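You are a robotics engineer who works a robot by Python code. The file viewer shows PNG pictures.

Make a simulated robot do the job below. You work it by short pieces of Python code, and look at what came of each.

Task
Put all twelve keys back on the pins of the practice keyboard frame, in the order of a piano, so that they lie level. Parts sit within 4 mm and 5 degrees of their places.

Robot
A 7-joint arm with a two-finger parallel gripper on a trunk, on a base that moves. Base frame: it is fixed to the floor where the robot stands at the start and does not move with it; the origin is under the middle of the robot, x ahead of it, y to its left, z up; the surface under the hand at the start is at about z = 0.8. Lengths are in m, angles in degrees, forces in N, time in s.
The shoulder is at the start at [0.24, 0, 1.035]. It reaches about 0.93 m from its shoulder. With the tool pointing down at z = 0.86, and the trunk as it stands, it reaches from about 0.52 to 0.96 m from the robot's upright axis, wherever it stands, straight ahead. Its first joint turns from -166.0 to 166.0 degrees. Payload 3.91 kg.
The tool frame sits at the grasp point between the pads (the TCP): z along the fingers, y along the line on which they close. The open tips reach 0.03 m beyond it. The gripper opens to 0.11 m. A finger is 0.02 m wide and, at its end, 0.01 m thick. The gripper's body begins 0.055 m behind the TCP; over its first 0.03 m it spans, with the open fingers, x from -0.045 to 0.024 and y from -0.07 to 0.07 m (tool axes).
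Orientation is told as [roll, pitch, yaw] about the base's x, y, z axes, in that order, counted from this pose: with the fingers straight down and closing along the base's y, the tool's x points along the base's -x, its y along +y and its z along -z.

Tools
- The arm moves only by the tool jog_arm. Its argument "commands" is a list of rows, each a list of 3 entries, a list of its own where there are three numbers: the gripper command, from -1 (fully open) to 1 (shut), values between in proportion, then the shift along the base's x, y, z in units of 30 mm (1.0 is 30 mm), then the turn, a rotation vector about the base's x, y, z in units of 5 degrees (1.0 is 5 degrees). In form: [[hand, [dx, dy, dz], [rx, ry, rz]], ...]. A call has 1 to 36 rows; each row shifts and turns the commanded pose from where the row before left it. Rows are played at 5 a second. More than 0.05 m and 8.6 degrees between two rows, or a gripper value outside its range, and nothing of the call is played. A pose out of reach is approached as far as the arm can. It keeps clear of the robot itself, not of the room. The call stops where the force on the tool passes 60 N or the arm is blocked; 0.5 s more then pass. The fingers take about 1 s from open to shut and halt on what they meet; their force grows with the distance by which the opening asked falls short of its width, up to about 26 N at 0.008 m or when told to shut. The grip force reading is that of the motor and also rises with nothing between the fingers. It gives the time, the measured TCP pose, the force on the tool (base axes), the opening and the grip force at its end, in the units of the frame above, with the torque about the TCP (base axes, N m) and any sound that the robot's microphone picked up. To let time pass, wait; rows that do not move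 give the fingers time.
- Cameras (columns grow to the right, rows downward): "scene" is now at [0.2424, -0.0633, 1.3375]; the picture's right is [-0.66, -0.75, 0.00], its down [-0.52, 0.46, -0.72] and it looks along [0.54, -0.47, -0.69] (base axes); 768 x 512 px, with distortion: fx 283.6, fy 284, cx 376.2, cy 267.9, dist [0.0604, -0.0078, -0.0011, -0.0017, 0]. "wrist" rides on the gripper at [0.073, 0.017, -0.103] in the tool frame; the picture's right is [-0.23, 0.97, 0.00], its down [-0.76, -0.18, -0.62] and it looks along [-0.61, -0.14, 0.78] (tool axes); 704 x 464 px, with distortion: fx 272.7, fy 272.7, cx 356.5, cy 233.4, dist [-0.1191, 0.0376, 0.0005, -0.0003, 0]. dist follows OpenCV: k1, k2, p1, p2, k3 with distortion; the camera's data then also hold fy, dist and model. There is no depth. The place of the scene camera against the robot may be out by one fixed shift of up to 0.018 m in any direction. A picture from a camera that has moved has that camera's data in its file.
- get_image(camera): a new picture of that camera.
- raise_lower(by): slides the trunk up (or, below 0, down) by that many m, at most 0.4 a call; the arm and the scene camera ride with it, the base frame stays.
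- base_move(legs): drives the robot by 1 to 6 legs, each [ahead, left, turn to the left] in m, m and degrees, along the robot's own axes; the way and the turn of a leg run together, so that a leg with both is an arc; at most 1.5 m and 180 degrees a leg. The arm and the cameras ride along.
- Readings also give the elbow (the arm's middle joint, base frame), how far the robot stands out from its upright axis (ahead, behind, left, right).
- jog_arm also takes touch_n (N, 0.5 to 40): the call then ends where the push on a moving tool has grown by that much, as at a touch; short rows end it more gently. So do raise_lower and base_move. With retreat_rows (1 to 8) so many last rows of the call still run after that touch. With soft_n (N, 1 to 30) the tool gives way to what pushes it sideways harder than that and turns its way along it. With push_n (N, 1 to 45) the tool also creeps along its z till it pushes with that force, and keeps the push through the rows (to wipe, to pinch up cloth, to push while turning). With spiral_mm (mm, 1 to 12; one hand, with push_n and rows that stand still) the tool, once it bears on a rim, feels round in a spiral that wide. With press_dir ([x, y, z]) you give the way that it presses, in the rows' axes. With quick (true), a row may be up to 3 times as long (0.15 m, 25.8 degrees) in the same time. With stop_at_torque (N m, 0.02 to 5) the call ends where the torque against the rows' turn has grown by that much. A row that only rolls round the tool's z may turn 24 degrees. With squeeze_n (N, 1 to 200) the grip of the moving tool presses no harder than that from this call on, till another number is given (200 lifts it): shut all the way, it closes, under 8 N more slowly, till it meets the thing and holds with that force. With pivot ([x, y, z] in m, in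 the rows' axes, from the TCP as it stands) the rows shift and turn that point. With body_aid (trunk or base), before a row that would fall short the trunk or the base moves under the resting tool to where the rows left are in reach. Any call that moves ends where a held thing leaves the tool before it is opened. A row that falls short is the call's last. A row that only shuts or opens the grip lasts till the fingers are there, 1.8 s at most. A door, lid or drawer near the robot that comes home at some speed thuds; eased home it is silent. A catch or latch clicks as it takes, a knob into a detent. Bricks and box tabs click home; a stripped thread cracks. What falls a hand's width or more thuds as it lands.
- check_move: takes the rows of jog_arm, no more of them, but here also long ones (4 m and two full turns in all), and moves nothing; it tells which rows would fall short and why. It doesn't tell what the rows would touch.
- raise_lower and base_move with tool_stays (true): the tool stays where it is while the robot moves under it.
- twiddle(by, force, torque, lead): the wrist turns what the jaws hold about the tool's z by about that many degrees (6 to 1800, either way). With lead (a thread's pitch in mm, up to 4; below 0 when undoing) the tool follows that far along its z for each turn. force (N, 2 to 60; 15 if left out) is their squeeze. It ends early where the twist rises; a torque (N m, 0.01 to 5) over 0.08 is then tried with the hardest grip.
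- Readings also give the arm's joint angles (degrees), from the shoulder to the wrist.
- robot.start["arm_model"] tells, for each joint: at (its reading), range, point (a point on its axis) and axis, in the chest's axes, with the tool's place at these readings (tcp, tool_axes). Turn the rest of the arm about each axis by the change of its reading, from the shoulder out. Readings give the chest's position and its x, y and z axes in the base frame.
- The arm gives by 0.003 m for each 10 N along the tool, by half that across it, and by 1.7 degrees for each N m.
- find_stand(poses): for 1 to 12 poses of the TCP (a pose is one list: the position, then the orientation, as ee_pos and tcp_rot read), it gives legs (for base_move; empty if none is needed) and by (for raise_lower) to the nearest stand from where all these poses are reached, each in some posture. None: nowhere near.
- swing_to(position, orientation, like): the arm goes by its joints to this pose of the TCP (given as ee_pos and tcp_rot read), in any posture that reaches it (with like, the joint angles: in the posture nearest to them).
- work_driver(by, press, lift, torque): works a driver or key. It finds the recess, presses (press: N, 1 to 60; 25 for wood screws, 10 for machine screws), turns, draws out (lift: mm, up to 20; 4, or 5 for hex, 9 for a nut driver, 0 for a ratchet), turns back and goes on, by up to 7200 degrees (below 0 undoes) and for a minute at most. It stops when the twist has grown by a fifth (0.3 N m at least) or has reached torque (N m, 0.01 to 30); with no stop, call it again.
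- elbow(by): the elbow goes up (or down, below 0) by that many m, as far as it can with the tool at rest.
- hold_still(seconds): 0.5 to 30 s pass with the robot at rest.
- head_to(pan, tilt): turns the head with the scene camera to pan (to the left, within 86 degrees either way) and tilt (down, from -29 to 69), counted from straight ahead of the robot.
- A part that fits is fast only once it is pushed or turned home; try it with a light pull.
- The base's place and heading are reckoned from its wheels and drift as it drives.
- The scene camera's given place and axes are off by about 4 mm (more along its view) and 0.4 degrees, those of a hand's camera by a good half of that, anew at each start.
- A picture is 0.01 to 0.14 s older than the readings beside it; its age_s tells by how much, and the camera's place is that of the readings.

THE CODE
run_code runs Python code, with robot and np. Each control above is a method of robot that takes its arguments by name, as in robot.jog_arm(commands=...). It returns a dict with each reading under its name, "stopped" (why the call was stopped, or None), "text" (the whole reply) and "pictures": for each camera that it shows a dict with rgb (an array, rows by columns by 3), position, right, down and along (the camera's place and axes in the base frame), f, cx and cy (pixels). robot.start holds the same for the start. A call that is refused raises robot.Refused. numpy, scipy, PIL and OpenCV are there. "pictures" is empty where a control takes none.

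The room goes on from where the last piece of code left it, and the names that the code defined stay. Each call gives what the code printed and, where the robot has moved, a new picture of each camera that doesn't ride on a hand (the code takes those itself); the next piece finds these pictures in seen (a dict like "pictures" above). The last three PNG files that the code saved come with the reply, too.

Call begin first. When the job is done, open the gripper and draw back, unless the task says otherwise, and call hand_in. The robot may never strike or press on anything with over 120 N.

Request:
begin()

```text
The code runs in /workdir/runs/start0.
time_s: 0.0
ee_pos: [0.3366, -0.3445, 1.0759]
tcp_rot: [-0.1, 0.1, 0.1]
contact_force: [-0.3, 0.4, 0.8]
moment: [-0.02, -0.02, 0.0]
gripper_width: 0.1099
finger_force: 0.1
joint angles: [11.2, 107.0, 59.5, 117.4, 59.6, 107.3, 42.1]
elbow: [0.5684, -0.0948, 1.1541]
trunk travel left (down, up): [-0.55, 0.132]
robot x, y, heading: [-0.004, -0.0023, 0.0]
stands out: [0.639, 0.34, 0.34, 0.415]
chest position: [0.1403, 0.0001, 1.0352]
chest axes: [[1.0, 0.0, 0.0], [0.0, 1.0, 0.0], [0.0, 0.0, 1.0]]
head pan, tilt: [-41.1, 43.8]
at 0 s; pictures: scene
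```

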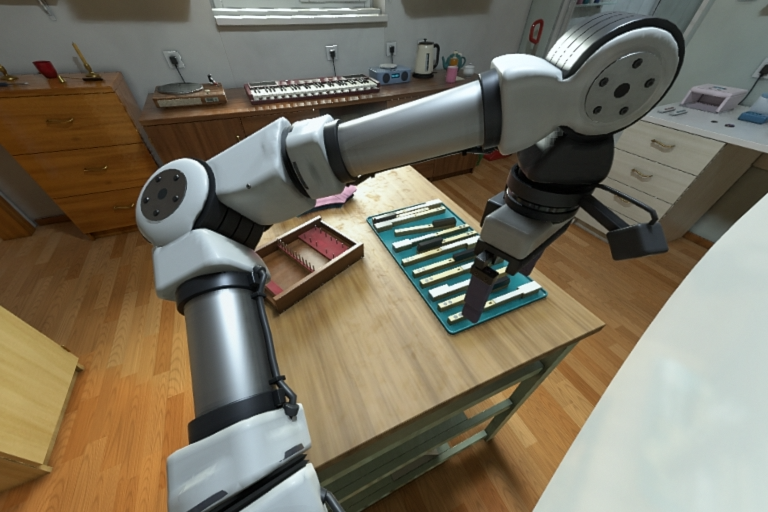

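```python
from PIL import Image
import cv2, json
print(robot.start.keys())
for k,v in robot.start.items():
    if k not in('pictures',): print(k, v)
print({k:{a:b for a,b in v.items() if a!='rgb'} for k,v in robot.start['pictures'].items()})
r=robot.get_image(camera='wrist')
print(r.keys())
p=r['pictures']['wrist']
print({a:b for a,b in p.items() if a!='rgb'})
Image.fromarray(p['rgb']).save('w.png')
s=robot.start['pictures']['scene']['rgb']
Image.fromarray(s[150:350,230:570]).resize((1360,800),Image.LANCZOS).save('s.png')
```

```text
dict_keys(['stopped', 'text', 'time_s', 'ee_pos', 'tcp_rot', 'contact_force', 'moment', 'gripper_width', 'finger_force', 'joint angles', 'elbow', 'trunk travel left (down, up)', 'robot x, y, heading', 'stands out', 'chest position', 'chest axes', 'head pan, tilt', 'pictures', 'arm_model'])
stopped None
text time_s: 0.0
ee_pos: [0.3366, -0.3445, 1.0759]
tcp_rot: [-0.1, 0.1, 0.1]
contact_force: [-0.3, 0.4, 0.8]
moment: [-0.02, -0.02, 0.0]
gripper_width: 0.1099
finger_force: 0.1
joint angles: [11.2, 107.0, 59.5, 117.4, 59.6, 107.3, 42.1]
elbow: [0.5684, -0.0948, 1.1541]
trunk travel left (down, up): [-0.55, 0.132]
robot x, y, heading: [-0.004, -0.0023, 0.0]
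stands out: [0.639, 0.34, 0.34, 0.415]
chest position: [0.1403, 0.0001, 1.0352]
chest axes: [[1.0, 0.0, 0.0], [0.0, 1.0, 0.0], [0.0, 0.0, 1.0]]
head pan, tilt: [-41.1, 43.8]
time_s 0.0
ee_pos [0.3366, -0.3445, 1.0759]
tcp_rot [-0.1, 0.1, 0.1]
contact_force [-0.3, 0.4, 0.8]
moment [-0.02, -0.02, 0.0]
gripper_width 0.1099
finger_force 0.1
joint angles [11.2, 107.0, 59.5, 117.4, 59.6, 107.3, 42.1]
elbow [0.5684, -0.0948, 1.1541]
trunk travel left (down, up) [-0.55, 0.132]
robot x, y, heading [-0.004, -0.0023, 0.0]
stands out [0.639, 0.34, 0.34, 0.415]
chest position [0.1403, 0.0001, 1.0352]
chest axes [[1.0, 0.0, 0.0], [0.0, 1.0, 0.0], [0.0, 0.0, 1.0]]
head pan, tilt [-41.1, 43.8]
arm_model {'at': [11.19, 106.97, 59.47, 117.39, 59.64, 107.27, 42.07], 'range': [[-164.0, 164.0], [-66.0, 124.0], [-147.0, 147.0], [2.0, 147.0], [-164.0, 164.0], [-115.0, 115.0], [-172.0, 172.0]], 'point': [[0.1, 0.0, 0.1], [0.1, 0.0, 0.0], [0.2013, -0.02, 0.0315], [0.4268, -0.0956, 0.1222], [0.3694, -0.1883, 0.1735], [0.1958, -0.3448, 0.2462], [0.1958, -0.3449, 0.1762]], 'axis': [[0.0, 0.0, -1.0], [-0.194, -0.981, 0.0], [0.9383, -0.1856, 0.2918], [0.148, -0.5471, -0.8239], [-0.7091, -0.6394, 0.2972], [0.6696, -0.7427, 0.0], [-0.0003, -0.0002, -1.0]], 'slides': [False, False, False, False, False, False, False], 'tcp': [0.1957, -0.3449, 0.0412], 'tool_axes': [[-1.0, 0.0005, 0.0003], [0.0005, 1.0, -0.0002], [-0.0003, -0.0002, -1.0]]}
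{'scene': {'position': array([ 0.2424, -0.0633,  1.3375]), 'right': array([-0.6579, -0.7531,  0.    ]), 'down': array([-0.521 ,  0.4551, -0.7221]), 'along': array([ 0.5438, -0.475 , -0.6918]), 'f': 283.6, 'cx': 376.2, 'cy': 267.9, 'fy': 284.0, 'dist': array([ 0.0604, -0.0078, -0.0011, -0.0017,  0.    ]), 'model': 'radial', 'age_s': 0.039}, 'wrist': {'position': array([ 0.2621, -0.3283,  1.1792]), 'right': array([0.227 , 0.9739, 0.    ]), 'down': array([ 0.7619, -0.1775,  0.6229]), 'along': array([ 0.6066, -0.1414, -0.7823]), 'f': 272.7, 'cx': 356.5, 'cy': 233.4, 'fy': 272.7, 'dist': array([-0.1191,  0.0376,  0.0005, -0.0003,  0.    ]), 'model': 'radial', 'age_s': 0.049}}
dict_keys(['stopped', 'text', 'taken', 'pictures'])
{'position': array([ 0.2621, -0.3283,  1.1792]), 'right': array([0.227 , 0.9739, 0.    ]), 'down': array([ 0.7619, -0.1775,  0.6229]), 'along': array([ 0.6066, -0.1414, -0.7823]), 'f': 272.7, 'cx': 356.5, 'cy': 233.4, 'fy': 272.7, 'dist': array([-0.1191,  0.0376,  0.0005, -0.0003,  0.    ]), 'model': 'radial', 'age_s': 0.049}
at 0 s; pictures: w.png, s.png
```

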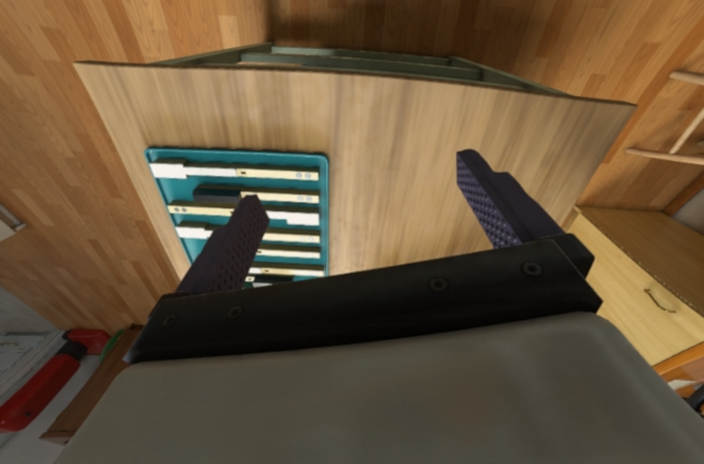

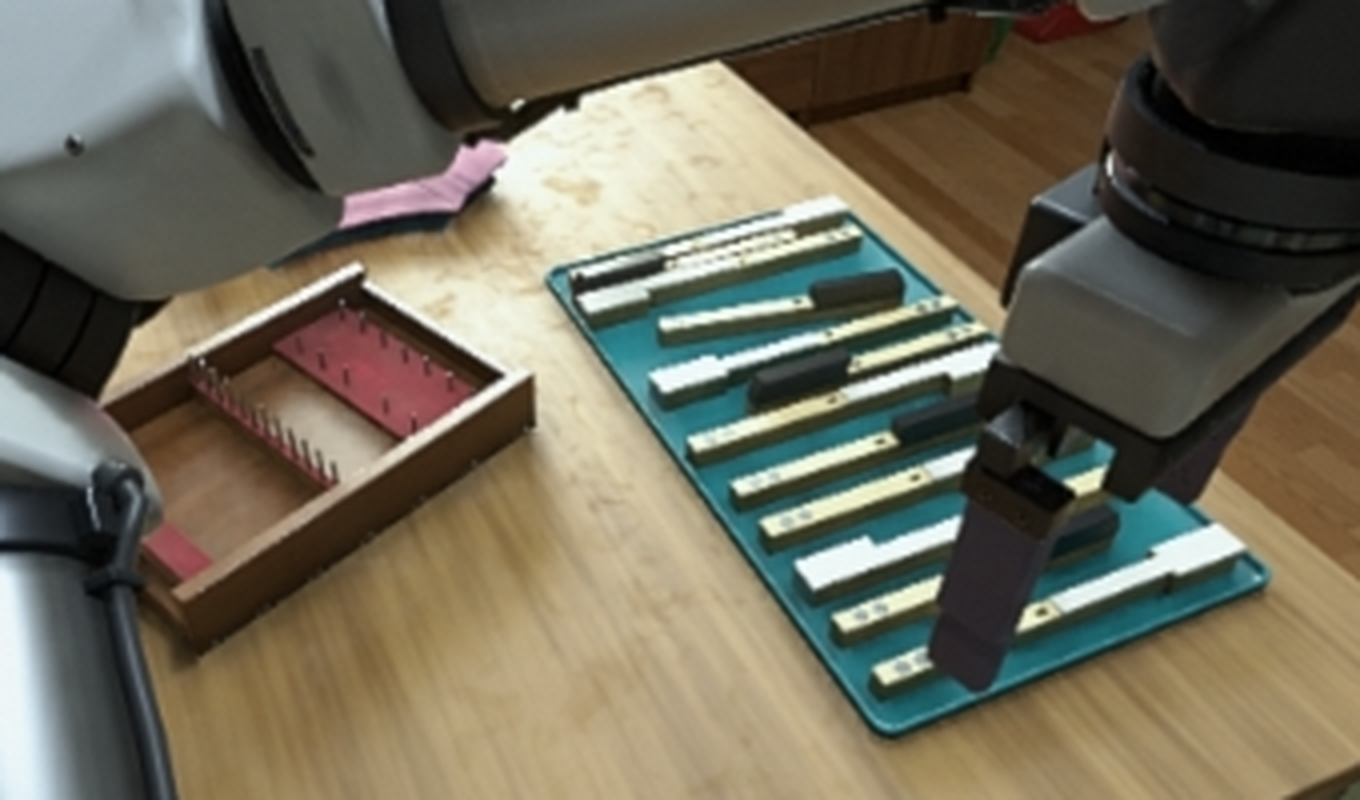

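```python
from scipy.spatial.transform import Rotation as Rot
def Kd(p):
    return np.array([[p['f'],0,p['cx']],[0,p.get('fy',p['f']),p['cy']],[0,0,1.]]), np.array(p['dist'],float)
def Rc(p):
    R=np.stack([p['right'],p['down'],p['along']],1)
    U,_,Vt=np.linalg.svd(R); return U@Vt
def ray(p,uv):
    K,d=Kd(p); uv=np.array(uv,float).reshape(-1,1,2)
    n=cv2.undistortPointsIter(uv,K,d,None,None,(cv2.TERM_CRITERIA_COUNT|cv2.TERM_CRITERIA_EPS,50,1e-9)).reshape(-1,2)
    return np.c_[n,np.ones(len(n))]@Rc(p).T
def back(p,uv,z):
    r=ray(p,uv); t=(z-p['position'][2])/r[:,2]
    return p['position']+r*t[:,None]
def proj(p,P):
    K,d=Kd(p); P=np.array(P,float).reshape(-1,3)
    c=(P-p['position'])@Rc(p)
    x=c[:,0]/c[:,2];y=c[:,1]/c[:,2];r2=x*x+y*y
    k=1+d[0]*r2+d[1]*r2*r2+d[4]*r2**3
    xd=x*k+2*d[2]*x*y+d[3]*(r2+2*x*x); yd=y*k+d[2]*(r2+2*y*y)+2*d[3]*x*y
    return np.c_[K[0,0]*xd+K[0,2],K[1,1]*yd+K[1,2]]
def ortho(p,x0,x1,y0,y1,z,res=0.0005):
    # picture: up=+x, right=-y
    xs=np.arange(x1,x0,-res); ys=np.arange(y1,y0,-res)
    X,Y=np.meshgrid(xs,ys,indexing='ij')
    uv=proj(p,np.c_[X.ravel(),Y.ravel(),np.full(X.size,z)]).reshape(X.shape+(2,)).astype(np.float32)
    return cv2.remap(p['rgb'],uv[...,0],uv[...,1],cv2.INTER_CUBIC)
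def save(a,n,s=1):
    im=Image.fromarray(a)
    if s!=1: im=im.resize((int(im.width*s),int(im.height*s)),Image.BICUBIC)
    im.save(n)
np.set_printoptions(precision=4,suppress=True,linewidth=160)
S0=robot.start['pictures']['scene']; W0=p
def sp(u,v): return (230+u/4,150+v/4)
print('tray',back(S0,[sp(545,275),sp(845,205),sp(1270,575),sp(885,735)],0.8))
print('frame',back(S0,[sp(360,268),sp(530,375),sp(180,600)],0.84))
print('table',back(S0,[(605,325),(410,166),(315,468)],0.8))
print('wrist tray',back(W0,[(147,150),(328,154)],0.8))
print('wrist table',back(W0,[(75,62),(636,104)],0.8))
save(ortho(S0,0.2,1.2,-0.8,0.2,0.8,0.001),'o.png')
```

```text
tray [[ 0.8648 -0.563   0.8   ]
 [ 0.7714 -0.8365  0.8   ]
 [ 0.3181 -0.6894  0.8   ]
 [ 0.3992 -0.4192  0.8   ]]
frame [[ 0.9194 -0.4236  0.84  ]
 [ 0.7315 -0.44    0.84  ]
 [ 0.7045 -0.1649  0.84  ]]
table [[ 0.1956 -0.6927  0.8   ]
 [ 1.0469 -0.9603  0.8   ]
 [ 0.3891 -0.0658  0.8   ]]
wrist tray [[ 0.3266 -0.6691  0.8   ]
 [ 0.4027 -0.4037  0.8   ]]
wrist table [[ 0.2058 -0.6799  0.8   ]
 [ 0.4205  0.0326  0.8   ]]
at 0 s; pictures: o.png
```

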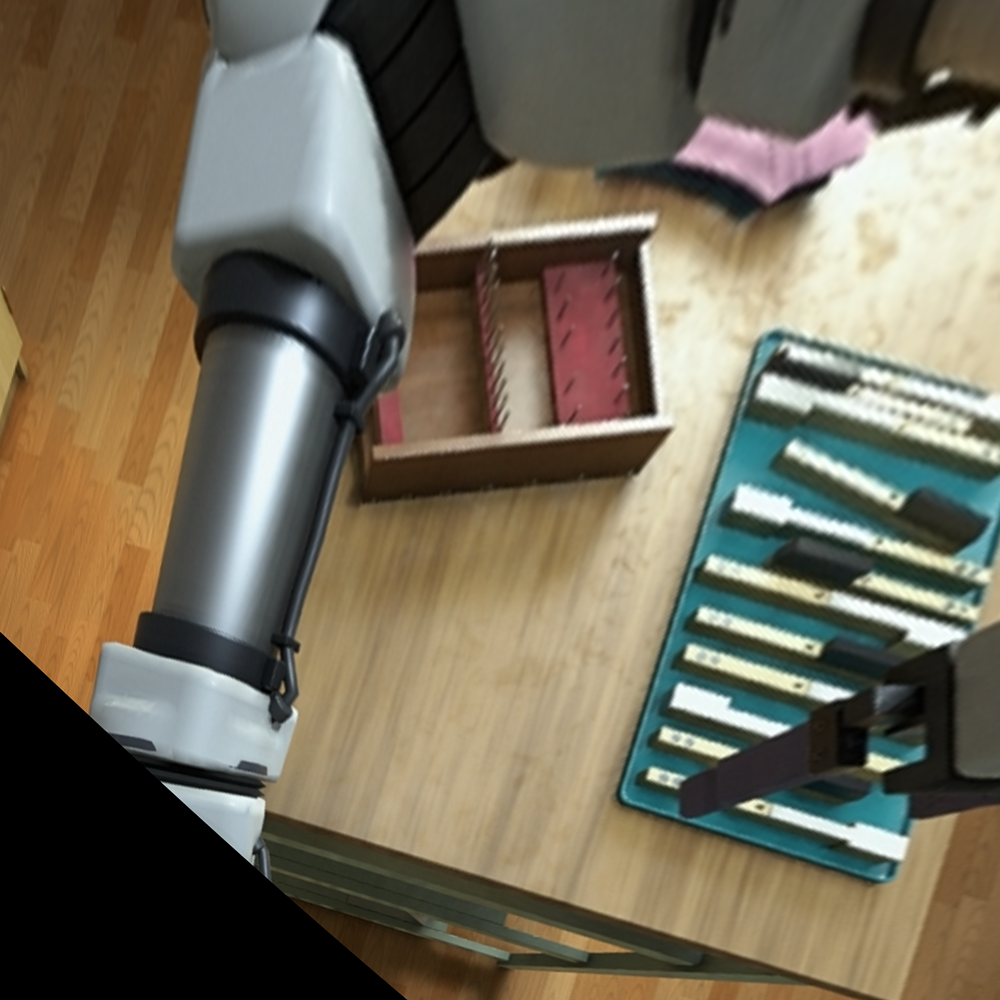

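```python
poses=[[0.81,-0.68,0.82,0,0,73],[0.81,-0.68,0.82,0,0,-107],[0.38,-0.55,0.82,0,0,73],[0.38,-0.55,0.82,0,0,-107],[0.9,-0.3,0.84,0,0,95],[0.9,-0.3,0.95,0,0,95],[0.73,-0.3,0.84,0,0,95]]
try:
    r=robot.find_stand(poses=poses); print(r['text'])
except Exception as e: print(e)
ims=[]
for pan,tilt in [(-80,55),(-30,65),(40,55)]:
    r=robot.head_to(pan=pan,tilt=tilt)
    r=robot.get_image(camera='scene'); ims.append(r['pictures']['scene'])
for i,q in enumerate(ims): save(q['rgb'],f'h{i}.png')
r=robot.head_to(pan=-41,tilt=44)
```

```text
legs: [[0.45, -1.05, 0.0], [0.0, 0.0, 60.0]]
by: 0.0
at 7 s; pictures: scene, h0.png, h1.png, h2.png
```

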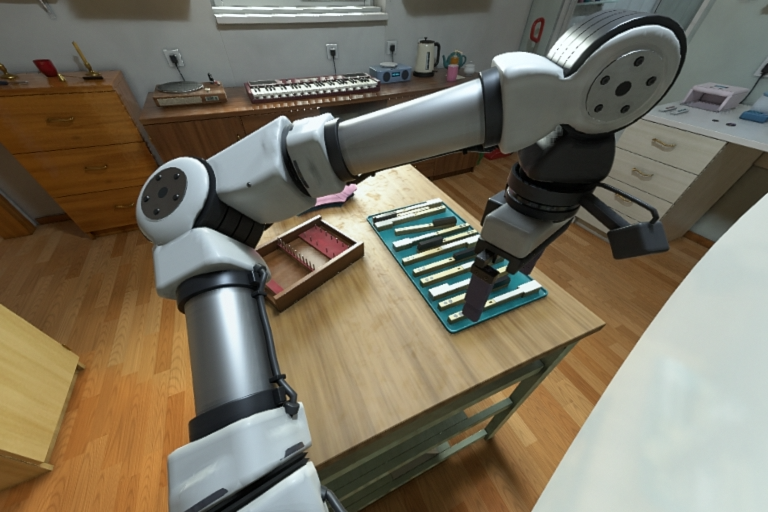

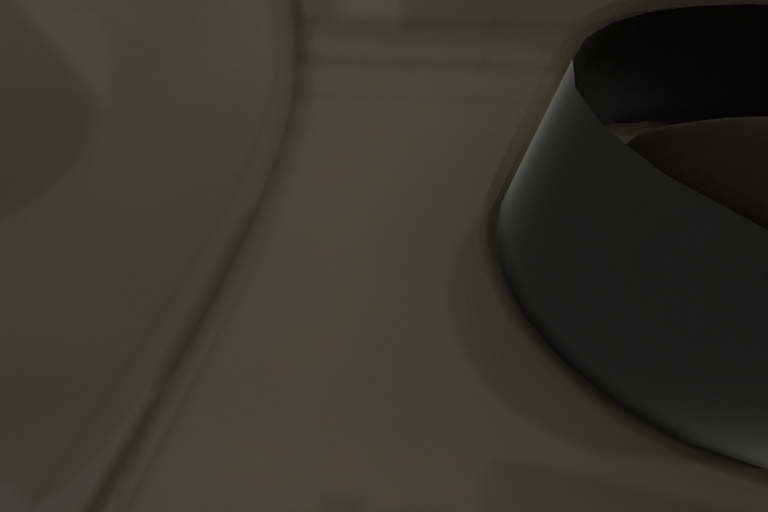

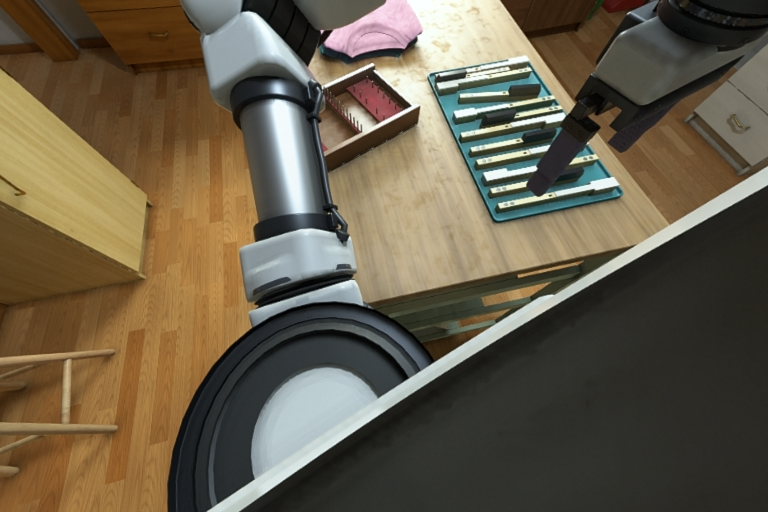

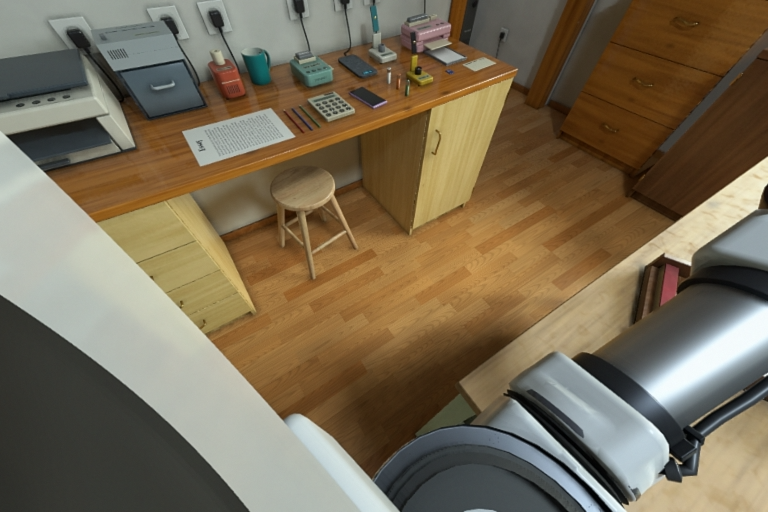

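```python
R0=np.diag([-1.,1,-1])
def Rt(rpy): return Rot.from_euler('xyz',rpy,degrees=True).as_matrix()@R0
def rpy_of(R): return Rot.from_matrix(R@R0.T).as_euler('xyz',degrees=True)
ST={'g':-1.0,'last':None}
def upd(r):
    if 'ee_pos' in r: ST['last']=r
    return r
def state():
    return upd(robot.hold_still(seconds=0.5))
def cur():
    r=ST['last']; return np.array(r['ee_pos'],float),Rt(r['tcp_rot'])
def brief(r):
    return f"t={r['time_s']} pos={r['ee_pos']} rot={r['tcp_rot']} F={r['contact_force']} M={r['moment']} w={r['gripper_width']} ff={r['finger_force']} stop={r['stopped']}"
def mkrows(p0,Ra,p1,Rb,g,step=0.03,astep=7.0):
    dp=np.array(p1)-p0; rv=Rot.from_matrix(Rb@Ra.T).as_rotvec(degrees=True)
    n=max(1,int(np.ceil(max(np.linalg.norm(dp)/step,np.linalg.norm(rv)/astep))))
    return [[g,list(map(float,dp/n/0.03)),list(map(float,rv/n/5))] for _ in range(n)]
def goto(p1,rpy=None,g=None,step=0.03,astep=7.0,verbose=True,**kw):
    if g is not None: ST['g']=g
    p0,Ra=cur(); Rb=Ra if rpy is None else (Rt(rpy) if np.ndim(rpy)==1 else rpy)
    rows=mkrows(p0,Ra,p1,Rb,ST['g'],step,astep)
    for i in range(0,len(rows),36):
        r=upd(robot.jog_arm(commands=rows[i:i+36],**kw))
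        if r['stopped']: break
    if verbose: print(brief(r))
    return r
def wimg():
    return robot.get_image(camera='wrist')['pictures']['wrist']
def simg():
    return robot.get_image(camera='scene')['pictures']['scene']
r=state()
r=goto([0.50,-0.50,1.02],[0,0,-17]); print(r['text'])
W1=wimg(); save(W1['rgb'],'w.png',2)
```

```text
t=9.3 pos=[0.4985, -0.5001, 1.0205] rot=[0.2, -0.1, -16.9] F=[-0.4, 1.1, 0.2] M=[0.02, 0.0, -0.01] w=0.1099 ff=0.0 stop=None
time_s: 9.3
ee_pos: [0.4985, -0.5001, 1.0205]
tcp_rot: [0.2, -0.1, -16.9]
contact_force: [-0.4, 1.1, 0.2]
moment: [0.02, 0.0, -0.01]
gripper_width: 0.1099
finger_force: 0.0
joint angles: [20.8, 104.5, 78.3, 80.7, 77.4, 103.7, 92.5]
elbow: [0.5503, -0.1565, 1.1334]
joints allow a turn about the tool's z of: [80.0, -270.0]
trunk travel left (down, up): [-0.55, 0.132]
robot x, y, heading: [-0.004, -0.0023, 0.0]
stands out: [0.619, 0.34, 0.34, 0.571]
chest position: [0.1404, -0.0003, 1.0348]
chest axes: [[1.0, 0.0, 0.0001], [0.0, 1.0, -0.0001], [-0.0001, 0.0001, 1.0]]
head pan, tilt: [-41.1, 43.9]
at 9 s; pictures: scene, w.png
```

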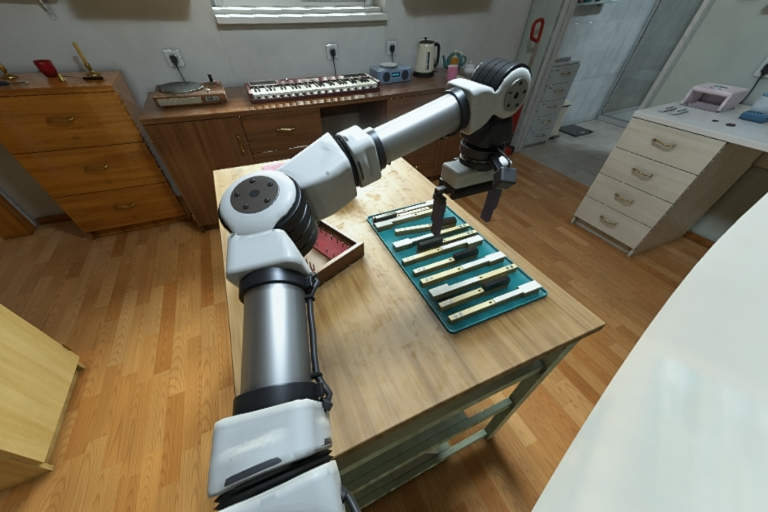

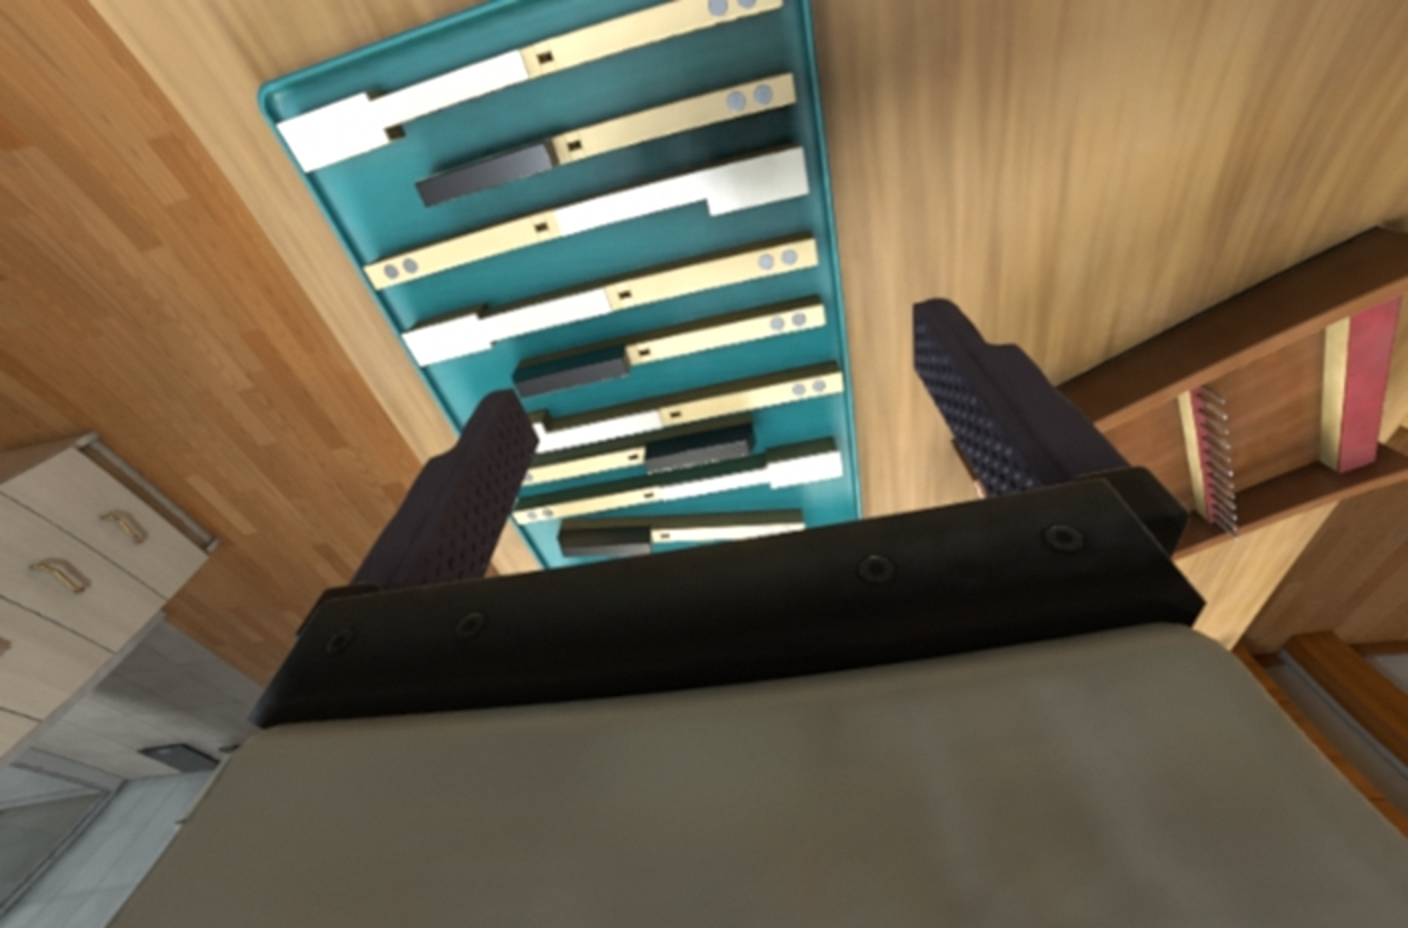

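```python
def chk(p1,rpy):
    p0,Ra=cur(); rows=mkrows(p0,Ra,p1,Rt(rpy),ST['g'],0.05,8)
    if len(rows)>36: rows=mkrows(p0,Ra,p1,Rt(rpy),ST['g'],0.1,16)
    r=robot.check_move(commands=rows); print(r['text']); return r
r=goto([0.40,-0.50,1.10],[0,0,-30])
chk([0.15,-0.58,1.10],[0,0,-95])
```

```text
t=10.8 pos=[0.4006, -0.4997, 1.1] rot=[0.1, 0.1, -30.2] F=[0.0, 0.4, 0.0] M=[-0.03, 0.0, -0.01] w=0.1099 ff=0.1 stop=None
every row is in reach
at 11 s; pictures: scene
```

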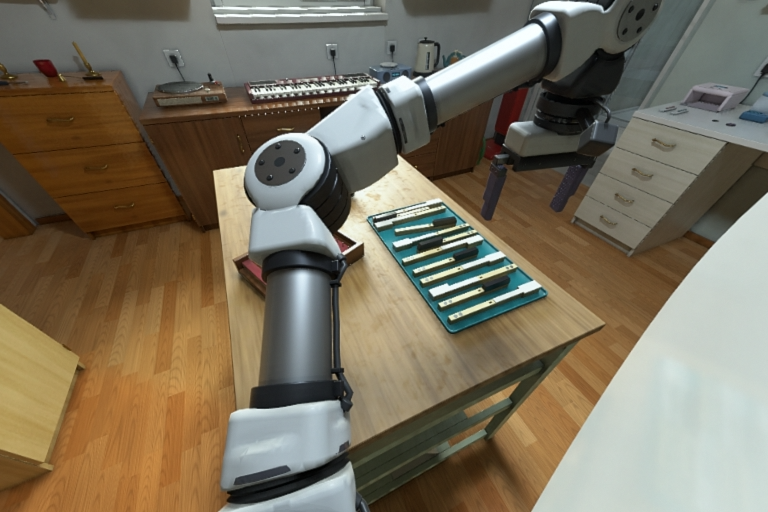

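```python
S1=seen['scene']
r=goto([0.15,-0.58,1.10],[0,0,-95])
W2=wimg(); save(W2['rgb'],'w.png',1.5)
r=goto([0.15,-0.58,1.10],[20,0,-20])
print(back(S1,[(575,220),(635,256),(700,245)],0))
print(back(S1,[(605,325),(410,166),(214,170),(240,420)],0.8))
```

```text
t=13.2 pos=[0.1501, -0.5814, 1.0997] rot=[0.0, 0.0, -95.1] F=[0.3, 0.2, -0.3] M=[0.03, -0.04, 0.0] w=0.1099 ff=0.1 stop=None
t=15.1 pos=[0.149, -0.5795, 1.0992] rot=[10.8, 3.4, -53.5] F=[0.0, -0.4, -0.1] M=[-0.03, 0.02, -0.02] w=0.1099 ff=0.1 stop=None
[[ 0.6583 -2.5338  0.    ]
 [ 0.2135 -2.3836  0.    ]
 [-0.0276 -2.8303 -0.    ]]
[[ 0.1952 -0.691   0.8   ]
 [ 1.0423 -0.9533  0.8   ]
 [ 1.5309 -0.3088  0.8   ]
 [ 0.5326 -0.0048  0.8   ]]
at 15 s; pictures: scene, w.png
```

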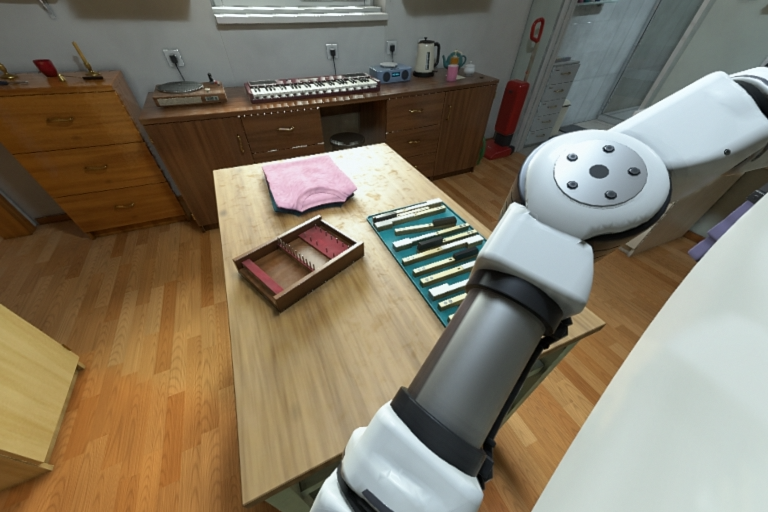

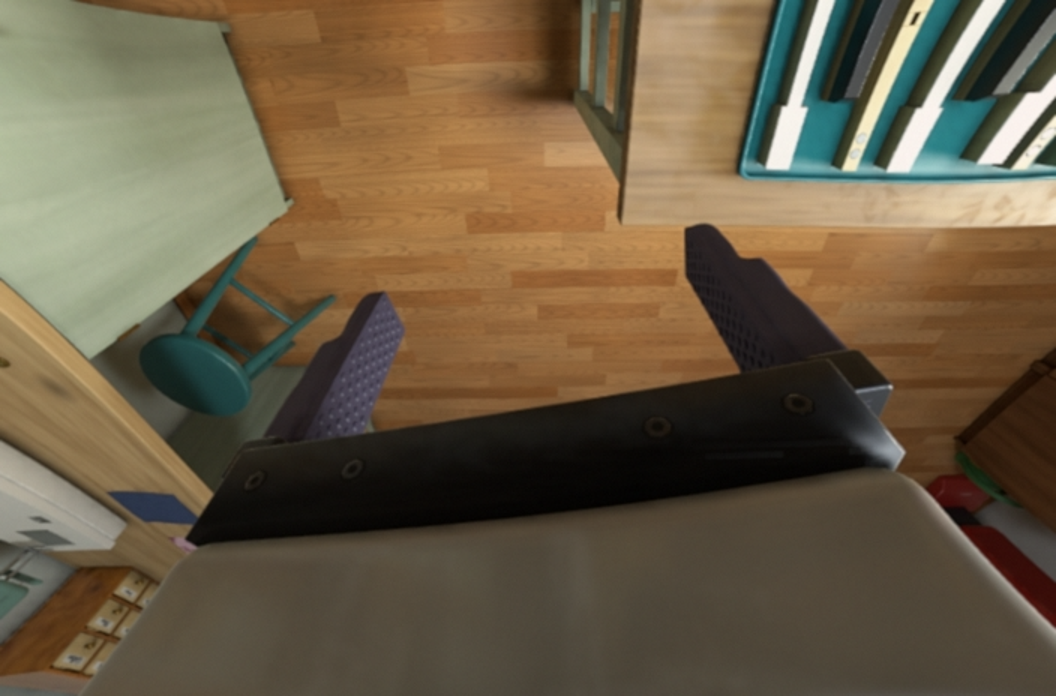

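```python
print(r['text'])
print('cab',back(W2,np.array([(290,205),(225,25),(335,297),(253,238)])/1.5,0))
print('desk edge',back(W2,np.array([(0,280),(200,485)])/1.5,0.75))
print('stool',back(W2,np.array([(250,385)])/1.5,0.45))
print('table corner',back(W2,np.array([(620,222),(640,0),(1050,228)])/1.5,0.8))
print('leg',back(W2,np.array([(575,97)])/1.5,0.0))
save(ortho(W2,-1.5,1.5,-2.5,0.5,0,0.004),'o.png')
```

```text
time_s: 15.1
ee_pos: [0.149, -0.5795, 1.0992]
tcp_rot: [10.8, 3.4, -53.5]
contact_force: [0.0, -0.4, -0.1]
moment: [-0.03, 0.02, -0.02]
gripper_width: 0.1099
finger_force: 0.1
joint angles: [72.0, 117.8, 93.9, 52.4, 65.3, 115.1, 107.2]
elbow: [0.3043, -0.3168, 1.2023]
out of reach, approached as far as the arm can: row 8 (row 8: the arm would meet the robot's body; short by 0.0 m and 6.0 degrees)
joints allow a turn about the tool's z of: [60.0, 0.0]
trunk travel left (down, up): [-0.55, 0.132]
robot x, y, heading: [-0.004, -0.0023, 0.0]
stands out: [0.379, 0.34, 0.34, 0.668]
chest position: [0.1399, -0.0014, 1.0348]
chest axes: [[1.0, 0.0, 0.0], [0.0, 1.0, 0.0], [0.0, 0.0, 1.0]]
head pan, tilt: [-41.1, 43.9]
cab [[-0.6642 -0.6474  0.    ]
 [-0.5305 -0.2187  0.    ]
 [-0.7213 -0.9767  0.    ]
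 [-0.854  -0.6929  0.    ]]
desk edge [[-0.5885 -0.5126  0.75  ]
 [-0.7418 -0.9809  0.75  ]]
stool [[-0.7812 -0.9556  0.45  ]]
table corner [[ 0.2065 -0.6835  0.8   ]
 [ 0.2602 -0.5069  0.8   ]
 [ 0.6596 -0.8285  0.8   ]]
leg [[ 0.2325 -0.6556  0.    ]]
at 15 s; pictures: o.png
```

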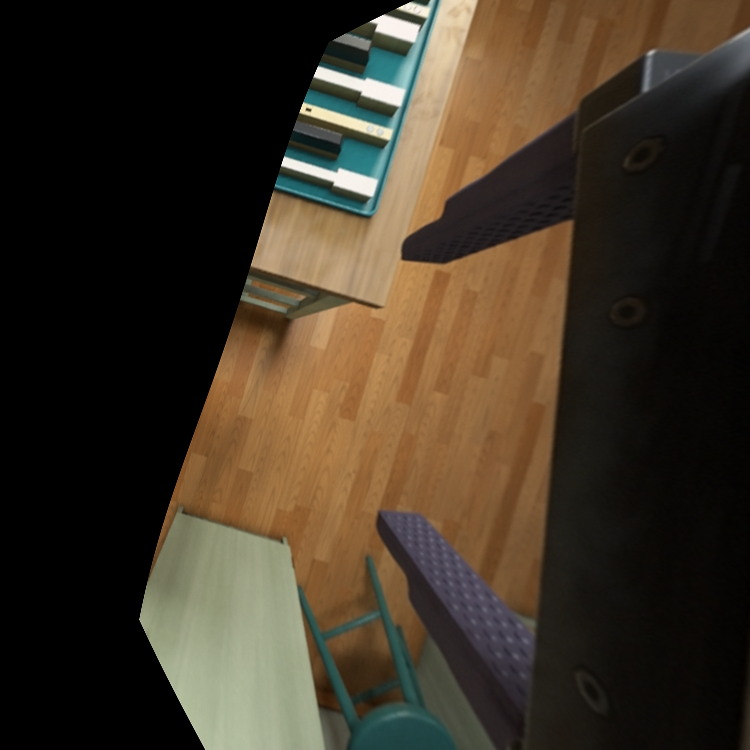

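```python
def goto(p1,rpy=None,g=None,step=0.03,astep=7.0,verbose=True,**kw):
    if g is not None: ST['g']=g
    p0,Ra=cur(); Rb=Ra if rpy is None else (Rt(rpy) if np.ndim(rpy)==1 else rpy)
    rows=mkrows(p0,Ra,p1,Rb,ST['g'],step,astep)
    for i in range(0,len(rows),36):
        r=upd(robot.jog_arm(commands=rows[i:i+36],**kw))
        if 'out of reach' in r['text']:
            print('!!',[l for l in r['text'].split('\n') if 'out of reach' in l]); break
        if r['stopped']: break
    if verbose: print(brief(r))
    for l in r['text'].split('\n'):
        if 'sound' in l or 'heard' in l: print('   ',l)
    return r
r=goto([0.15,-0.58,1.10],[0,0,-75])
r=goto([0.40,-0.50,1.10],[0,0,-40])
r=goto([0.58,-0.15,1.10],[0,0,-10]); print(r['text'])
AM=robot.start['arm_model']
def fk(q):
    T=np.eye(4); pts=[]
    for i in range(7):
        a=np.array(AM['axis'][i]); a/=np.linalg.norm(a); pt=np.array(AM['point'][i])
        pts.append((T@np.r_[pt,1])[:3])
        R=Rot.from_rotvec(a*np.radians(q[i]-AM['at'][i])).as_matrix()
        Ti=np.eye(4); Ti[:3,:3]=R; Ti[:3,3]=pt-R@pt; T=T@Ti
    return (T@np.r_[AM['tcp'],1])[:3], T[:3,:3]@np.array(AM['tool_axes']).T, np.array(pts)
p_,R_,pts=fk(r['joint angles']); print(p_+r['chest position'],rpy_of(R_))
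print(fk([0]*7))
```

```text
t=16.3 pos=[0.1519, -0.5796, 1.1016] rot=[0.2, -0.4, -74.7] F=[0.5, -0.1, 0.6] M=[0.02, 0.0, 0.0] w=0.1099 ff=0.1 stop=None
t=18.6 pos=[0.399, -0.4993, 1.0984] rot=[-0.1, 0.4, -40.0] F=[0.9, 0.0, -1.0] M=[-0.04, -0.02, -0.01] w=0.1099 ff=0.1 stop=None
t=21.9 pos=[0.5787, -0.1492, 1.1016] rot=[-0.1, -0.1, -10.2] F=[0.6, 0.4, -0.1] M=[0.01, -0.01, -0.05] w=0.1099 ff=0.1 stop=None
time_s: 21.9
ee_pos: [0.5787, -0.1492, 1.1016]
tcp_rot: [-0.1, -0.1, -10.2]
contact_force: [0.6, 0.4, -0.1]
moment: [0.01, -0.01, -0.05]
gripper_width: 0.1099
finger_force: 0.1
joint angles: [-37.6, 109.0, 58.6, 112.3, 58.8, 109.3, 104.6]
elbow: [0.5215, 0.1808, 1.1693]
joints allow a turn about the tool's z of: [70.0, -280.0]
trunk travel left (down, up): [-0.55, 0.132]
robot x, y, heading: [-0.004, -0.0023, 0.0]
stands out: [0.627, 0.34, 0.34, 0.34]
chest position: [0.1405, -0.0012, 1.0343]
chest axes: [[1.0, -0.0001, 0.0], [0.0001, 1.0, 0.0003], [0.0, -0.0003, 1.0]]
head pan, tilt: [-41.1, 43.9]
[ 0.5797 -0.1515  1.1007] [ -0.1159   0.0091 -10.1505]
(array([ 0.0998,  0.    , -0.925 ]), array([[-1.    , -0.0001, -0.0002],
       [-0.0001,  1.    ,  0.0001],
       [ 0.0002,  0.0001, -1.    ]]), array([[ 0.1   ,  0.    ,  0.1   ],
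       [ 0.1   ,  0.    ,  0.    ],
       [ 0.1   ,  0.    , -0.108 ],
       [ 0.1353,  0.    , -0.36  ],
       [ 0.1   ,  0.0001, -0.4753],
       [ 0.1   ,  0.0001, -0.72  ],
       [ 0.0999, -0.    , -0.79  ]]))
at 22 s; pictures: scene
```

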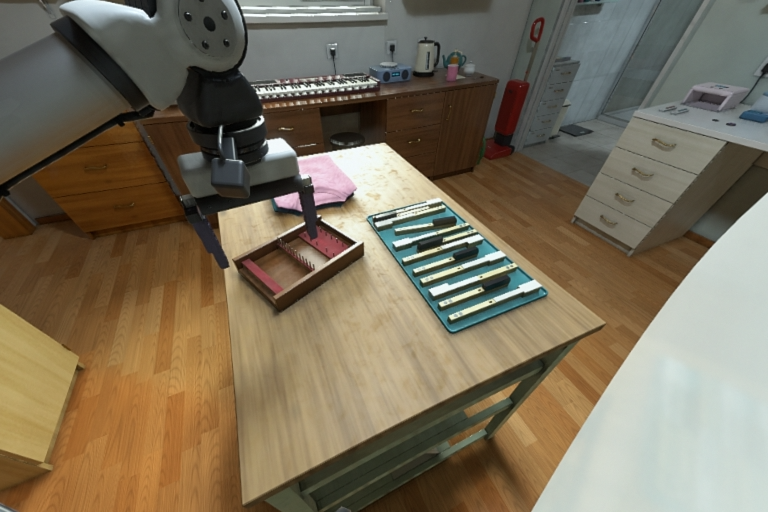

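```python
S2=seen['scene']
r=goto([0.76,-0.30,0.96],[0,0,5])
W3=wimg(); save(W3['rgb'],'w.png',2); print(r['text'])
```

```text
t=24.4 pos=[0.7594, -0.3009, 0.9578] rot=[0.6, 0.1, 5.2] F=[0.8, 0.4, -0.2] M=[0.04, 0.03, 0.02] w=0.1099 ff=0.0 stop=None
time_s: 24.4
ee_pos: [0.7594, -0.3009, 0.9578]
tcp_rot: [0.6, 0.1, 5.2]
contact_force: [0.8, 0.4, -0.2]
moment: [0.04, 0.03, 0.02]
gripper_width: 0.1099
finger_force: 0.0
joint angles: [-7.8, 101.7, 85.5, 74.4, 80.0, 98.0, 107.1]
elbow: [0.5953, 0.0134, 1.1114]
joints allow a turn about the tool's z of: [60.0, -280.0]
trunk travel left (down, up): [-0.55, 0.132]
robot x, y, heading: [-0.004, -0.0023, 0.0]
stands out: [0.808, 0.34, 0.34, 0.372]
chest position: [0.1404, -0.0007, 1.0343]
chest axes: [[1.0, 0.0001, 0.0001], [-0.0001, 1.0, -0.0003], [-0.0001, 0.0003, 1.0]]
head pan, tilt: [-41.1, 43.9]
at 24 s; pictures: scene, w.png
```

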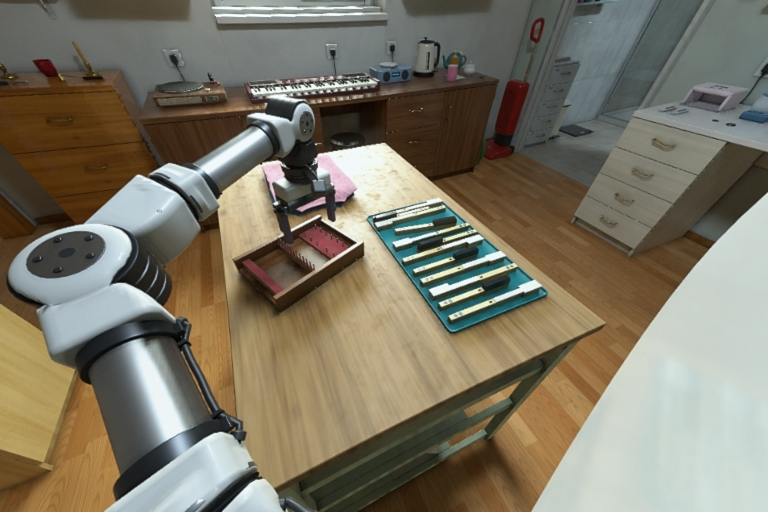

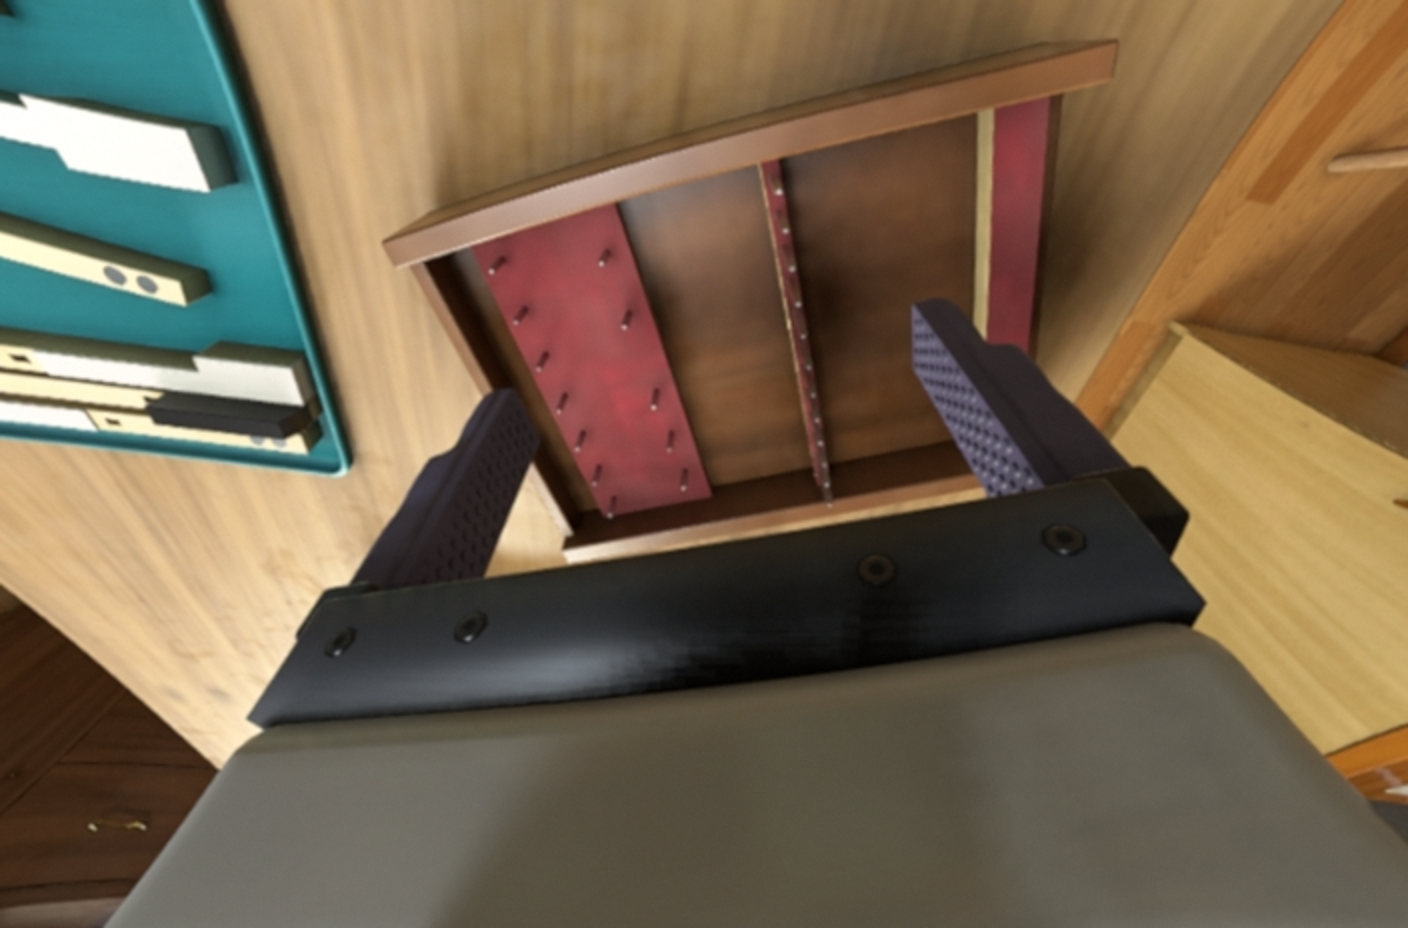

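```python
r=goto([0.60,-0.15,1.10],[0,0,-10])
r=upd(robot.base_move(legs=[[-0.292*0.45,-0.956*0.45,0]])); print(r['text'])
S=simg()
print(back(S2,[(605,325)],0.8))
```

```text
t=26.7 pos=[0.6023, -0.1501, 1.1011] rot=[-0.3, -0.2, -9.8] F=[0.8, -0.8, 0.9] M=[0.01, 0.02, -0.01] w=0.1099 ff=0.1 stop=None
time_s: 30.6
ee_pos: [0.473, -0.5719, 1.0999]
tcp_rot: [-0.2, -0.1, -9.4]
contact_force: [-0.3, -0.4, -0.2]
moment: [-0.01, -0.03, -0.03]
gripper_width: 0.1099
finger_force: 0.1
joint angles: [-36.8, 109.1, 60.4, 108.8, 60.7, 109.5, 107.5]
elbow: [0.3916, -0.2444, 1.168]
trunk travel left (down, up): [-0.549, 0.133]
robot x, y, heading: [-0.1304, -0.4194, 0.5]
stands out: [0.649, 0.34, 0.34, 0.34]
chest position: [0.0095, -0.4238, 1.0348]
chest axes: [[1.0, 0.0082, -0.0001], [-0.0082, 1.0, -0.0004], [0.0001, 0.0004, 1.0]]
head pan, tilt: [-41.1, 43.9]
[[ 0.1951 -0.689   0.8   ]]
at 31 s; pictures: scene
```

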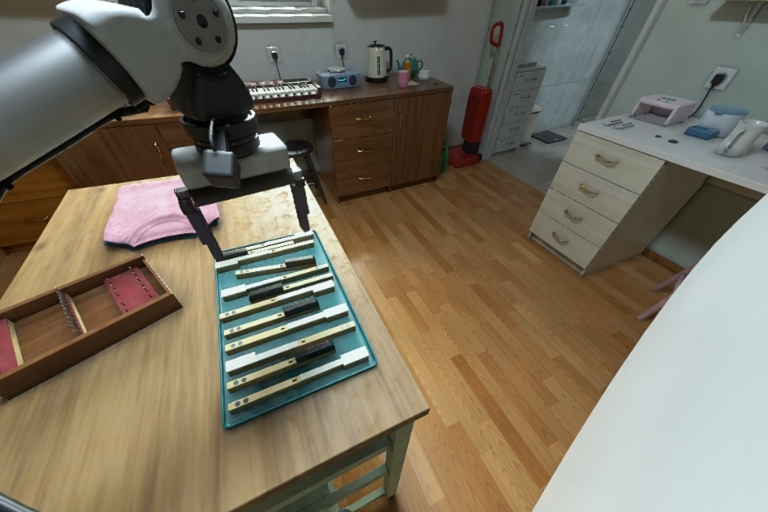

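```python
print(back(seen['scene'],[(430,410),(300,178)],0.8))
T0=np.array([0.2,-0.687]); U=np.array([0.956,-0.292]); V=np.array([0.292,0.956])
def leg_to(xy,hd=None):
    x,y,h=ST['last']['robot x, y, heading']; d=np.array(xy)-[x,y]; c,s=np.cos(np.radians(h)),np.sin(np.radians(h))
    r=upd(robot.base_move(legs=[[float(c*d[0]+s*d[1]),float(-s*d[0]+c*d[1]),0.0]]))
    x,y,h=r['robot x, y, heading']; print(r['stopped'],r['robot x, y, heading'],'uv',(np.array([x,y])-T0)@U,(np.array([x,y])-T0)@V); return r
r=leg_to(T0-0.40*U+0.0*V)
if not r['stopped']: r=leg_to(T0-0.36*U-0.25*V)
if not r['stopped']: r=leg_to(T0-0.18*U-0.46*V)
print(r['text'])
```

```text
[[ 0.197  -0.6849  0.8   ]
 [ 1.1251 -0.9542  0.8   ]]
None [-0.178, -0.5809, 0.4] uv -0.3923492 -0.008944399999999913
None [-0.2246, -0.8109, 0.4] uv -0.36973880000000003 -0.24243159999999989
None [-0.1044, -1.0796, 0.8] uv -0.17636720000000006 -0.46421039999999986
time_s: 38.1
ee_pos: [0.4992, -1.2183, 1.1003]
tcp_rot: [-0.2, 0.0, -9.0]
contact_force: [-0.2, 0.3, -0.6]
moment: [-0.06, 0.0, 0.05]
gripper_width: 0.1099
finger_force: 0.2
joint angles: [-36.8, 109.1, 60.4, 108.8, 60.7, 109.5, 107.5]
elbow: [0.4209, -0.8936, 1.1706]
trunk travel left (down, up): [-0.549, 0.133]
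robot x, y, heading: [-0.1044, -1.0796, 0.8]
stands out: [0.649, 0.34, 0.34, 0.34]
chest position: [0.0359, -1.0737, 1.0328]
chest axes: [[0.9999, 0.0132, 0.0001], [-0.0132, 0.9999, -0.0004], [-0.0001, 0.0004, 1.0]]
head pan, tilt: [-41.1, 43.9]
at 38 s; pictures: scene
```

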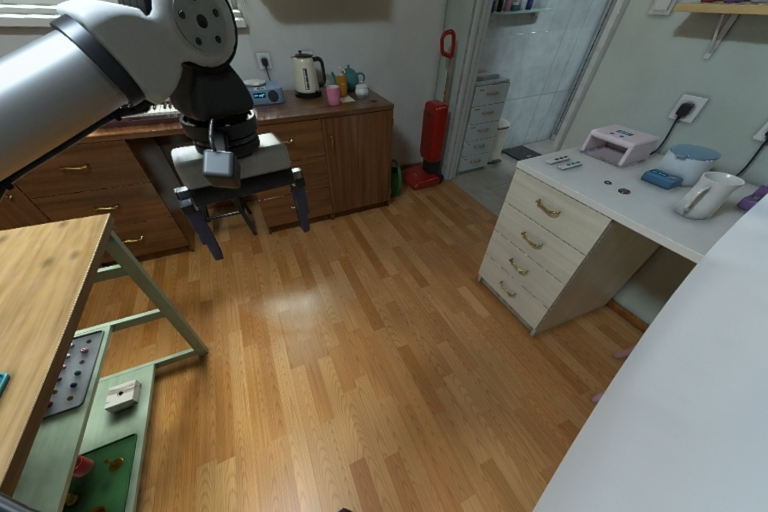

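```python
r=leg_to(T0+0.40*U-0.47*V)
if not r['stopped']:
    r=upd(robot.base_move(legs=[[0,0,73-r['robot x, y, heading'][2]]]))
    r=upd(robot.head_to(pan=0,tilt=50))
print(r['text'])
```

```text
None [0.4396, -1.2483, 0.6] uv 0.39295719999999995 -0.4666395999999999
time_s: 46.2
ee_pos: [0.7642, -0.7197, 1.1003]
tcp_rot: [-0.1, 0.0, 63.1]
contact_force: [-0.6, -0.2, 0.3]
moment: [-0.01, -0.02, -0.03]
gripper_width: 0.1099
finger_force: 0.0
joint angles: [-36.8, 109.1, 60.4, 108.8, 60.7, 109.5, 107.5]
elbow: [0.4316, -0.6925, 1.1679]
trunk travel left (down, up): [-0.549, 0.133]
robot x, y, heading: [0.4454, -1.252, 73.0]
stands out: [0.649, 0.34, 0.34, 0.34]
chest position: [0.4855, -1.1164, 1.034]
chest axes: [[0.2937, 0.9559, 0.0], [-0.9559, 0.2937, 0.0], [0.0, 0.0, 1.0]]
head pan, tilt: [0.1, 49.9]
at 46 s; pictures: scene
```

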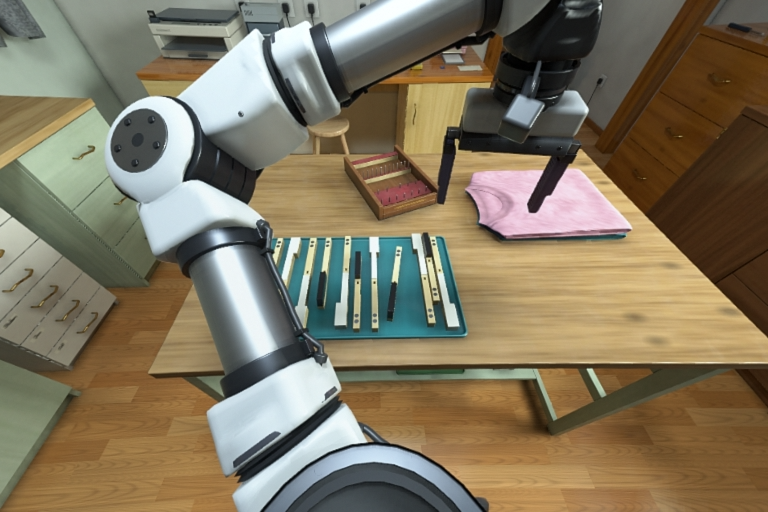

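```python
S=seen['scene']
e=back(S,[(150,373),(450,366),(740,364)],0.8); print(e, (e[:,:2]-T0)@V,(e[:,:2]-T0)@U)
e=back(S,[(553,433)],0.0); print(e, (e[:,:2]-T0)@V,(e[:,:2]-T0)@U)
e=back(S,[(400,198),(383,178),(418,234),(455,328)],0.82); print(e, (e[:,:2]-T0)@V,(e[:,:2]-T0)@U)
r=upd(robot.base_move(legs=[[0.11,0,0]])); print(r['text'])
```

```text
[[ 0.1899 -0.6957  0.8   ]
 [ 0.7115 -0.8475  0.8   ]
 [ 1.2075 -0.9852  0.8   ]] [-0.0112 -0.0041  0.0091] [-0.0071  0.5359  1.0503]
[[ 1.2727 -0.9706  0.    ]] [0.0421] [1.1083]
[[ 0.7895 -0.3597  0.82  ]
 [ 0.7735 -0.2474  0.82  ]
 [ 0.7817 -0.5168  0.82  ]
 [ 0.7481 -0.7881  0.82  ]] [0.485  0.5878 0.3326 0.0634] [0.468  0.4199 0.5064 0.5535]
time_s: 47.7
ee_pos: [0.7965, -0.6146, 1.1004]
tcp_rot: [-0.2, 0.0, 63.2]
contact_force: [0.8, -0.1, -0.7]
moment: [-0.01, 0.02, 0.02]
gripper_width: 0.1099
finger_force: 0.1
joint angles: [-36.8, 109.1, 60.4, 108.8, 60.7, 109.5, 107.5]
elbow: [0.4614, -0.5865, 1.1685]
trunk travel left (down, up): [-0.549, 0.133]
robot x, y, heading: [0.4755, -1.1449, 73.0]
stands out: [0.649, 0.34, 0.34, 0.34]
chest position: [0.5168, -1.0104, 1.0347]
chest axes: [[0.2925, 0.9563, -0.0004], [-0.9563, 0.2925, 0.0], [0.0001, 0.0003, 1.0]]
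head pan, tilt: [0.1, 49.9]
at 48 s; pictures: scene
```

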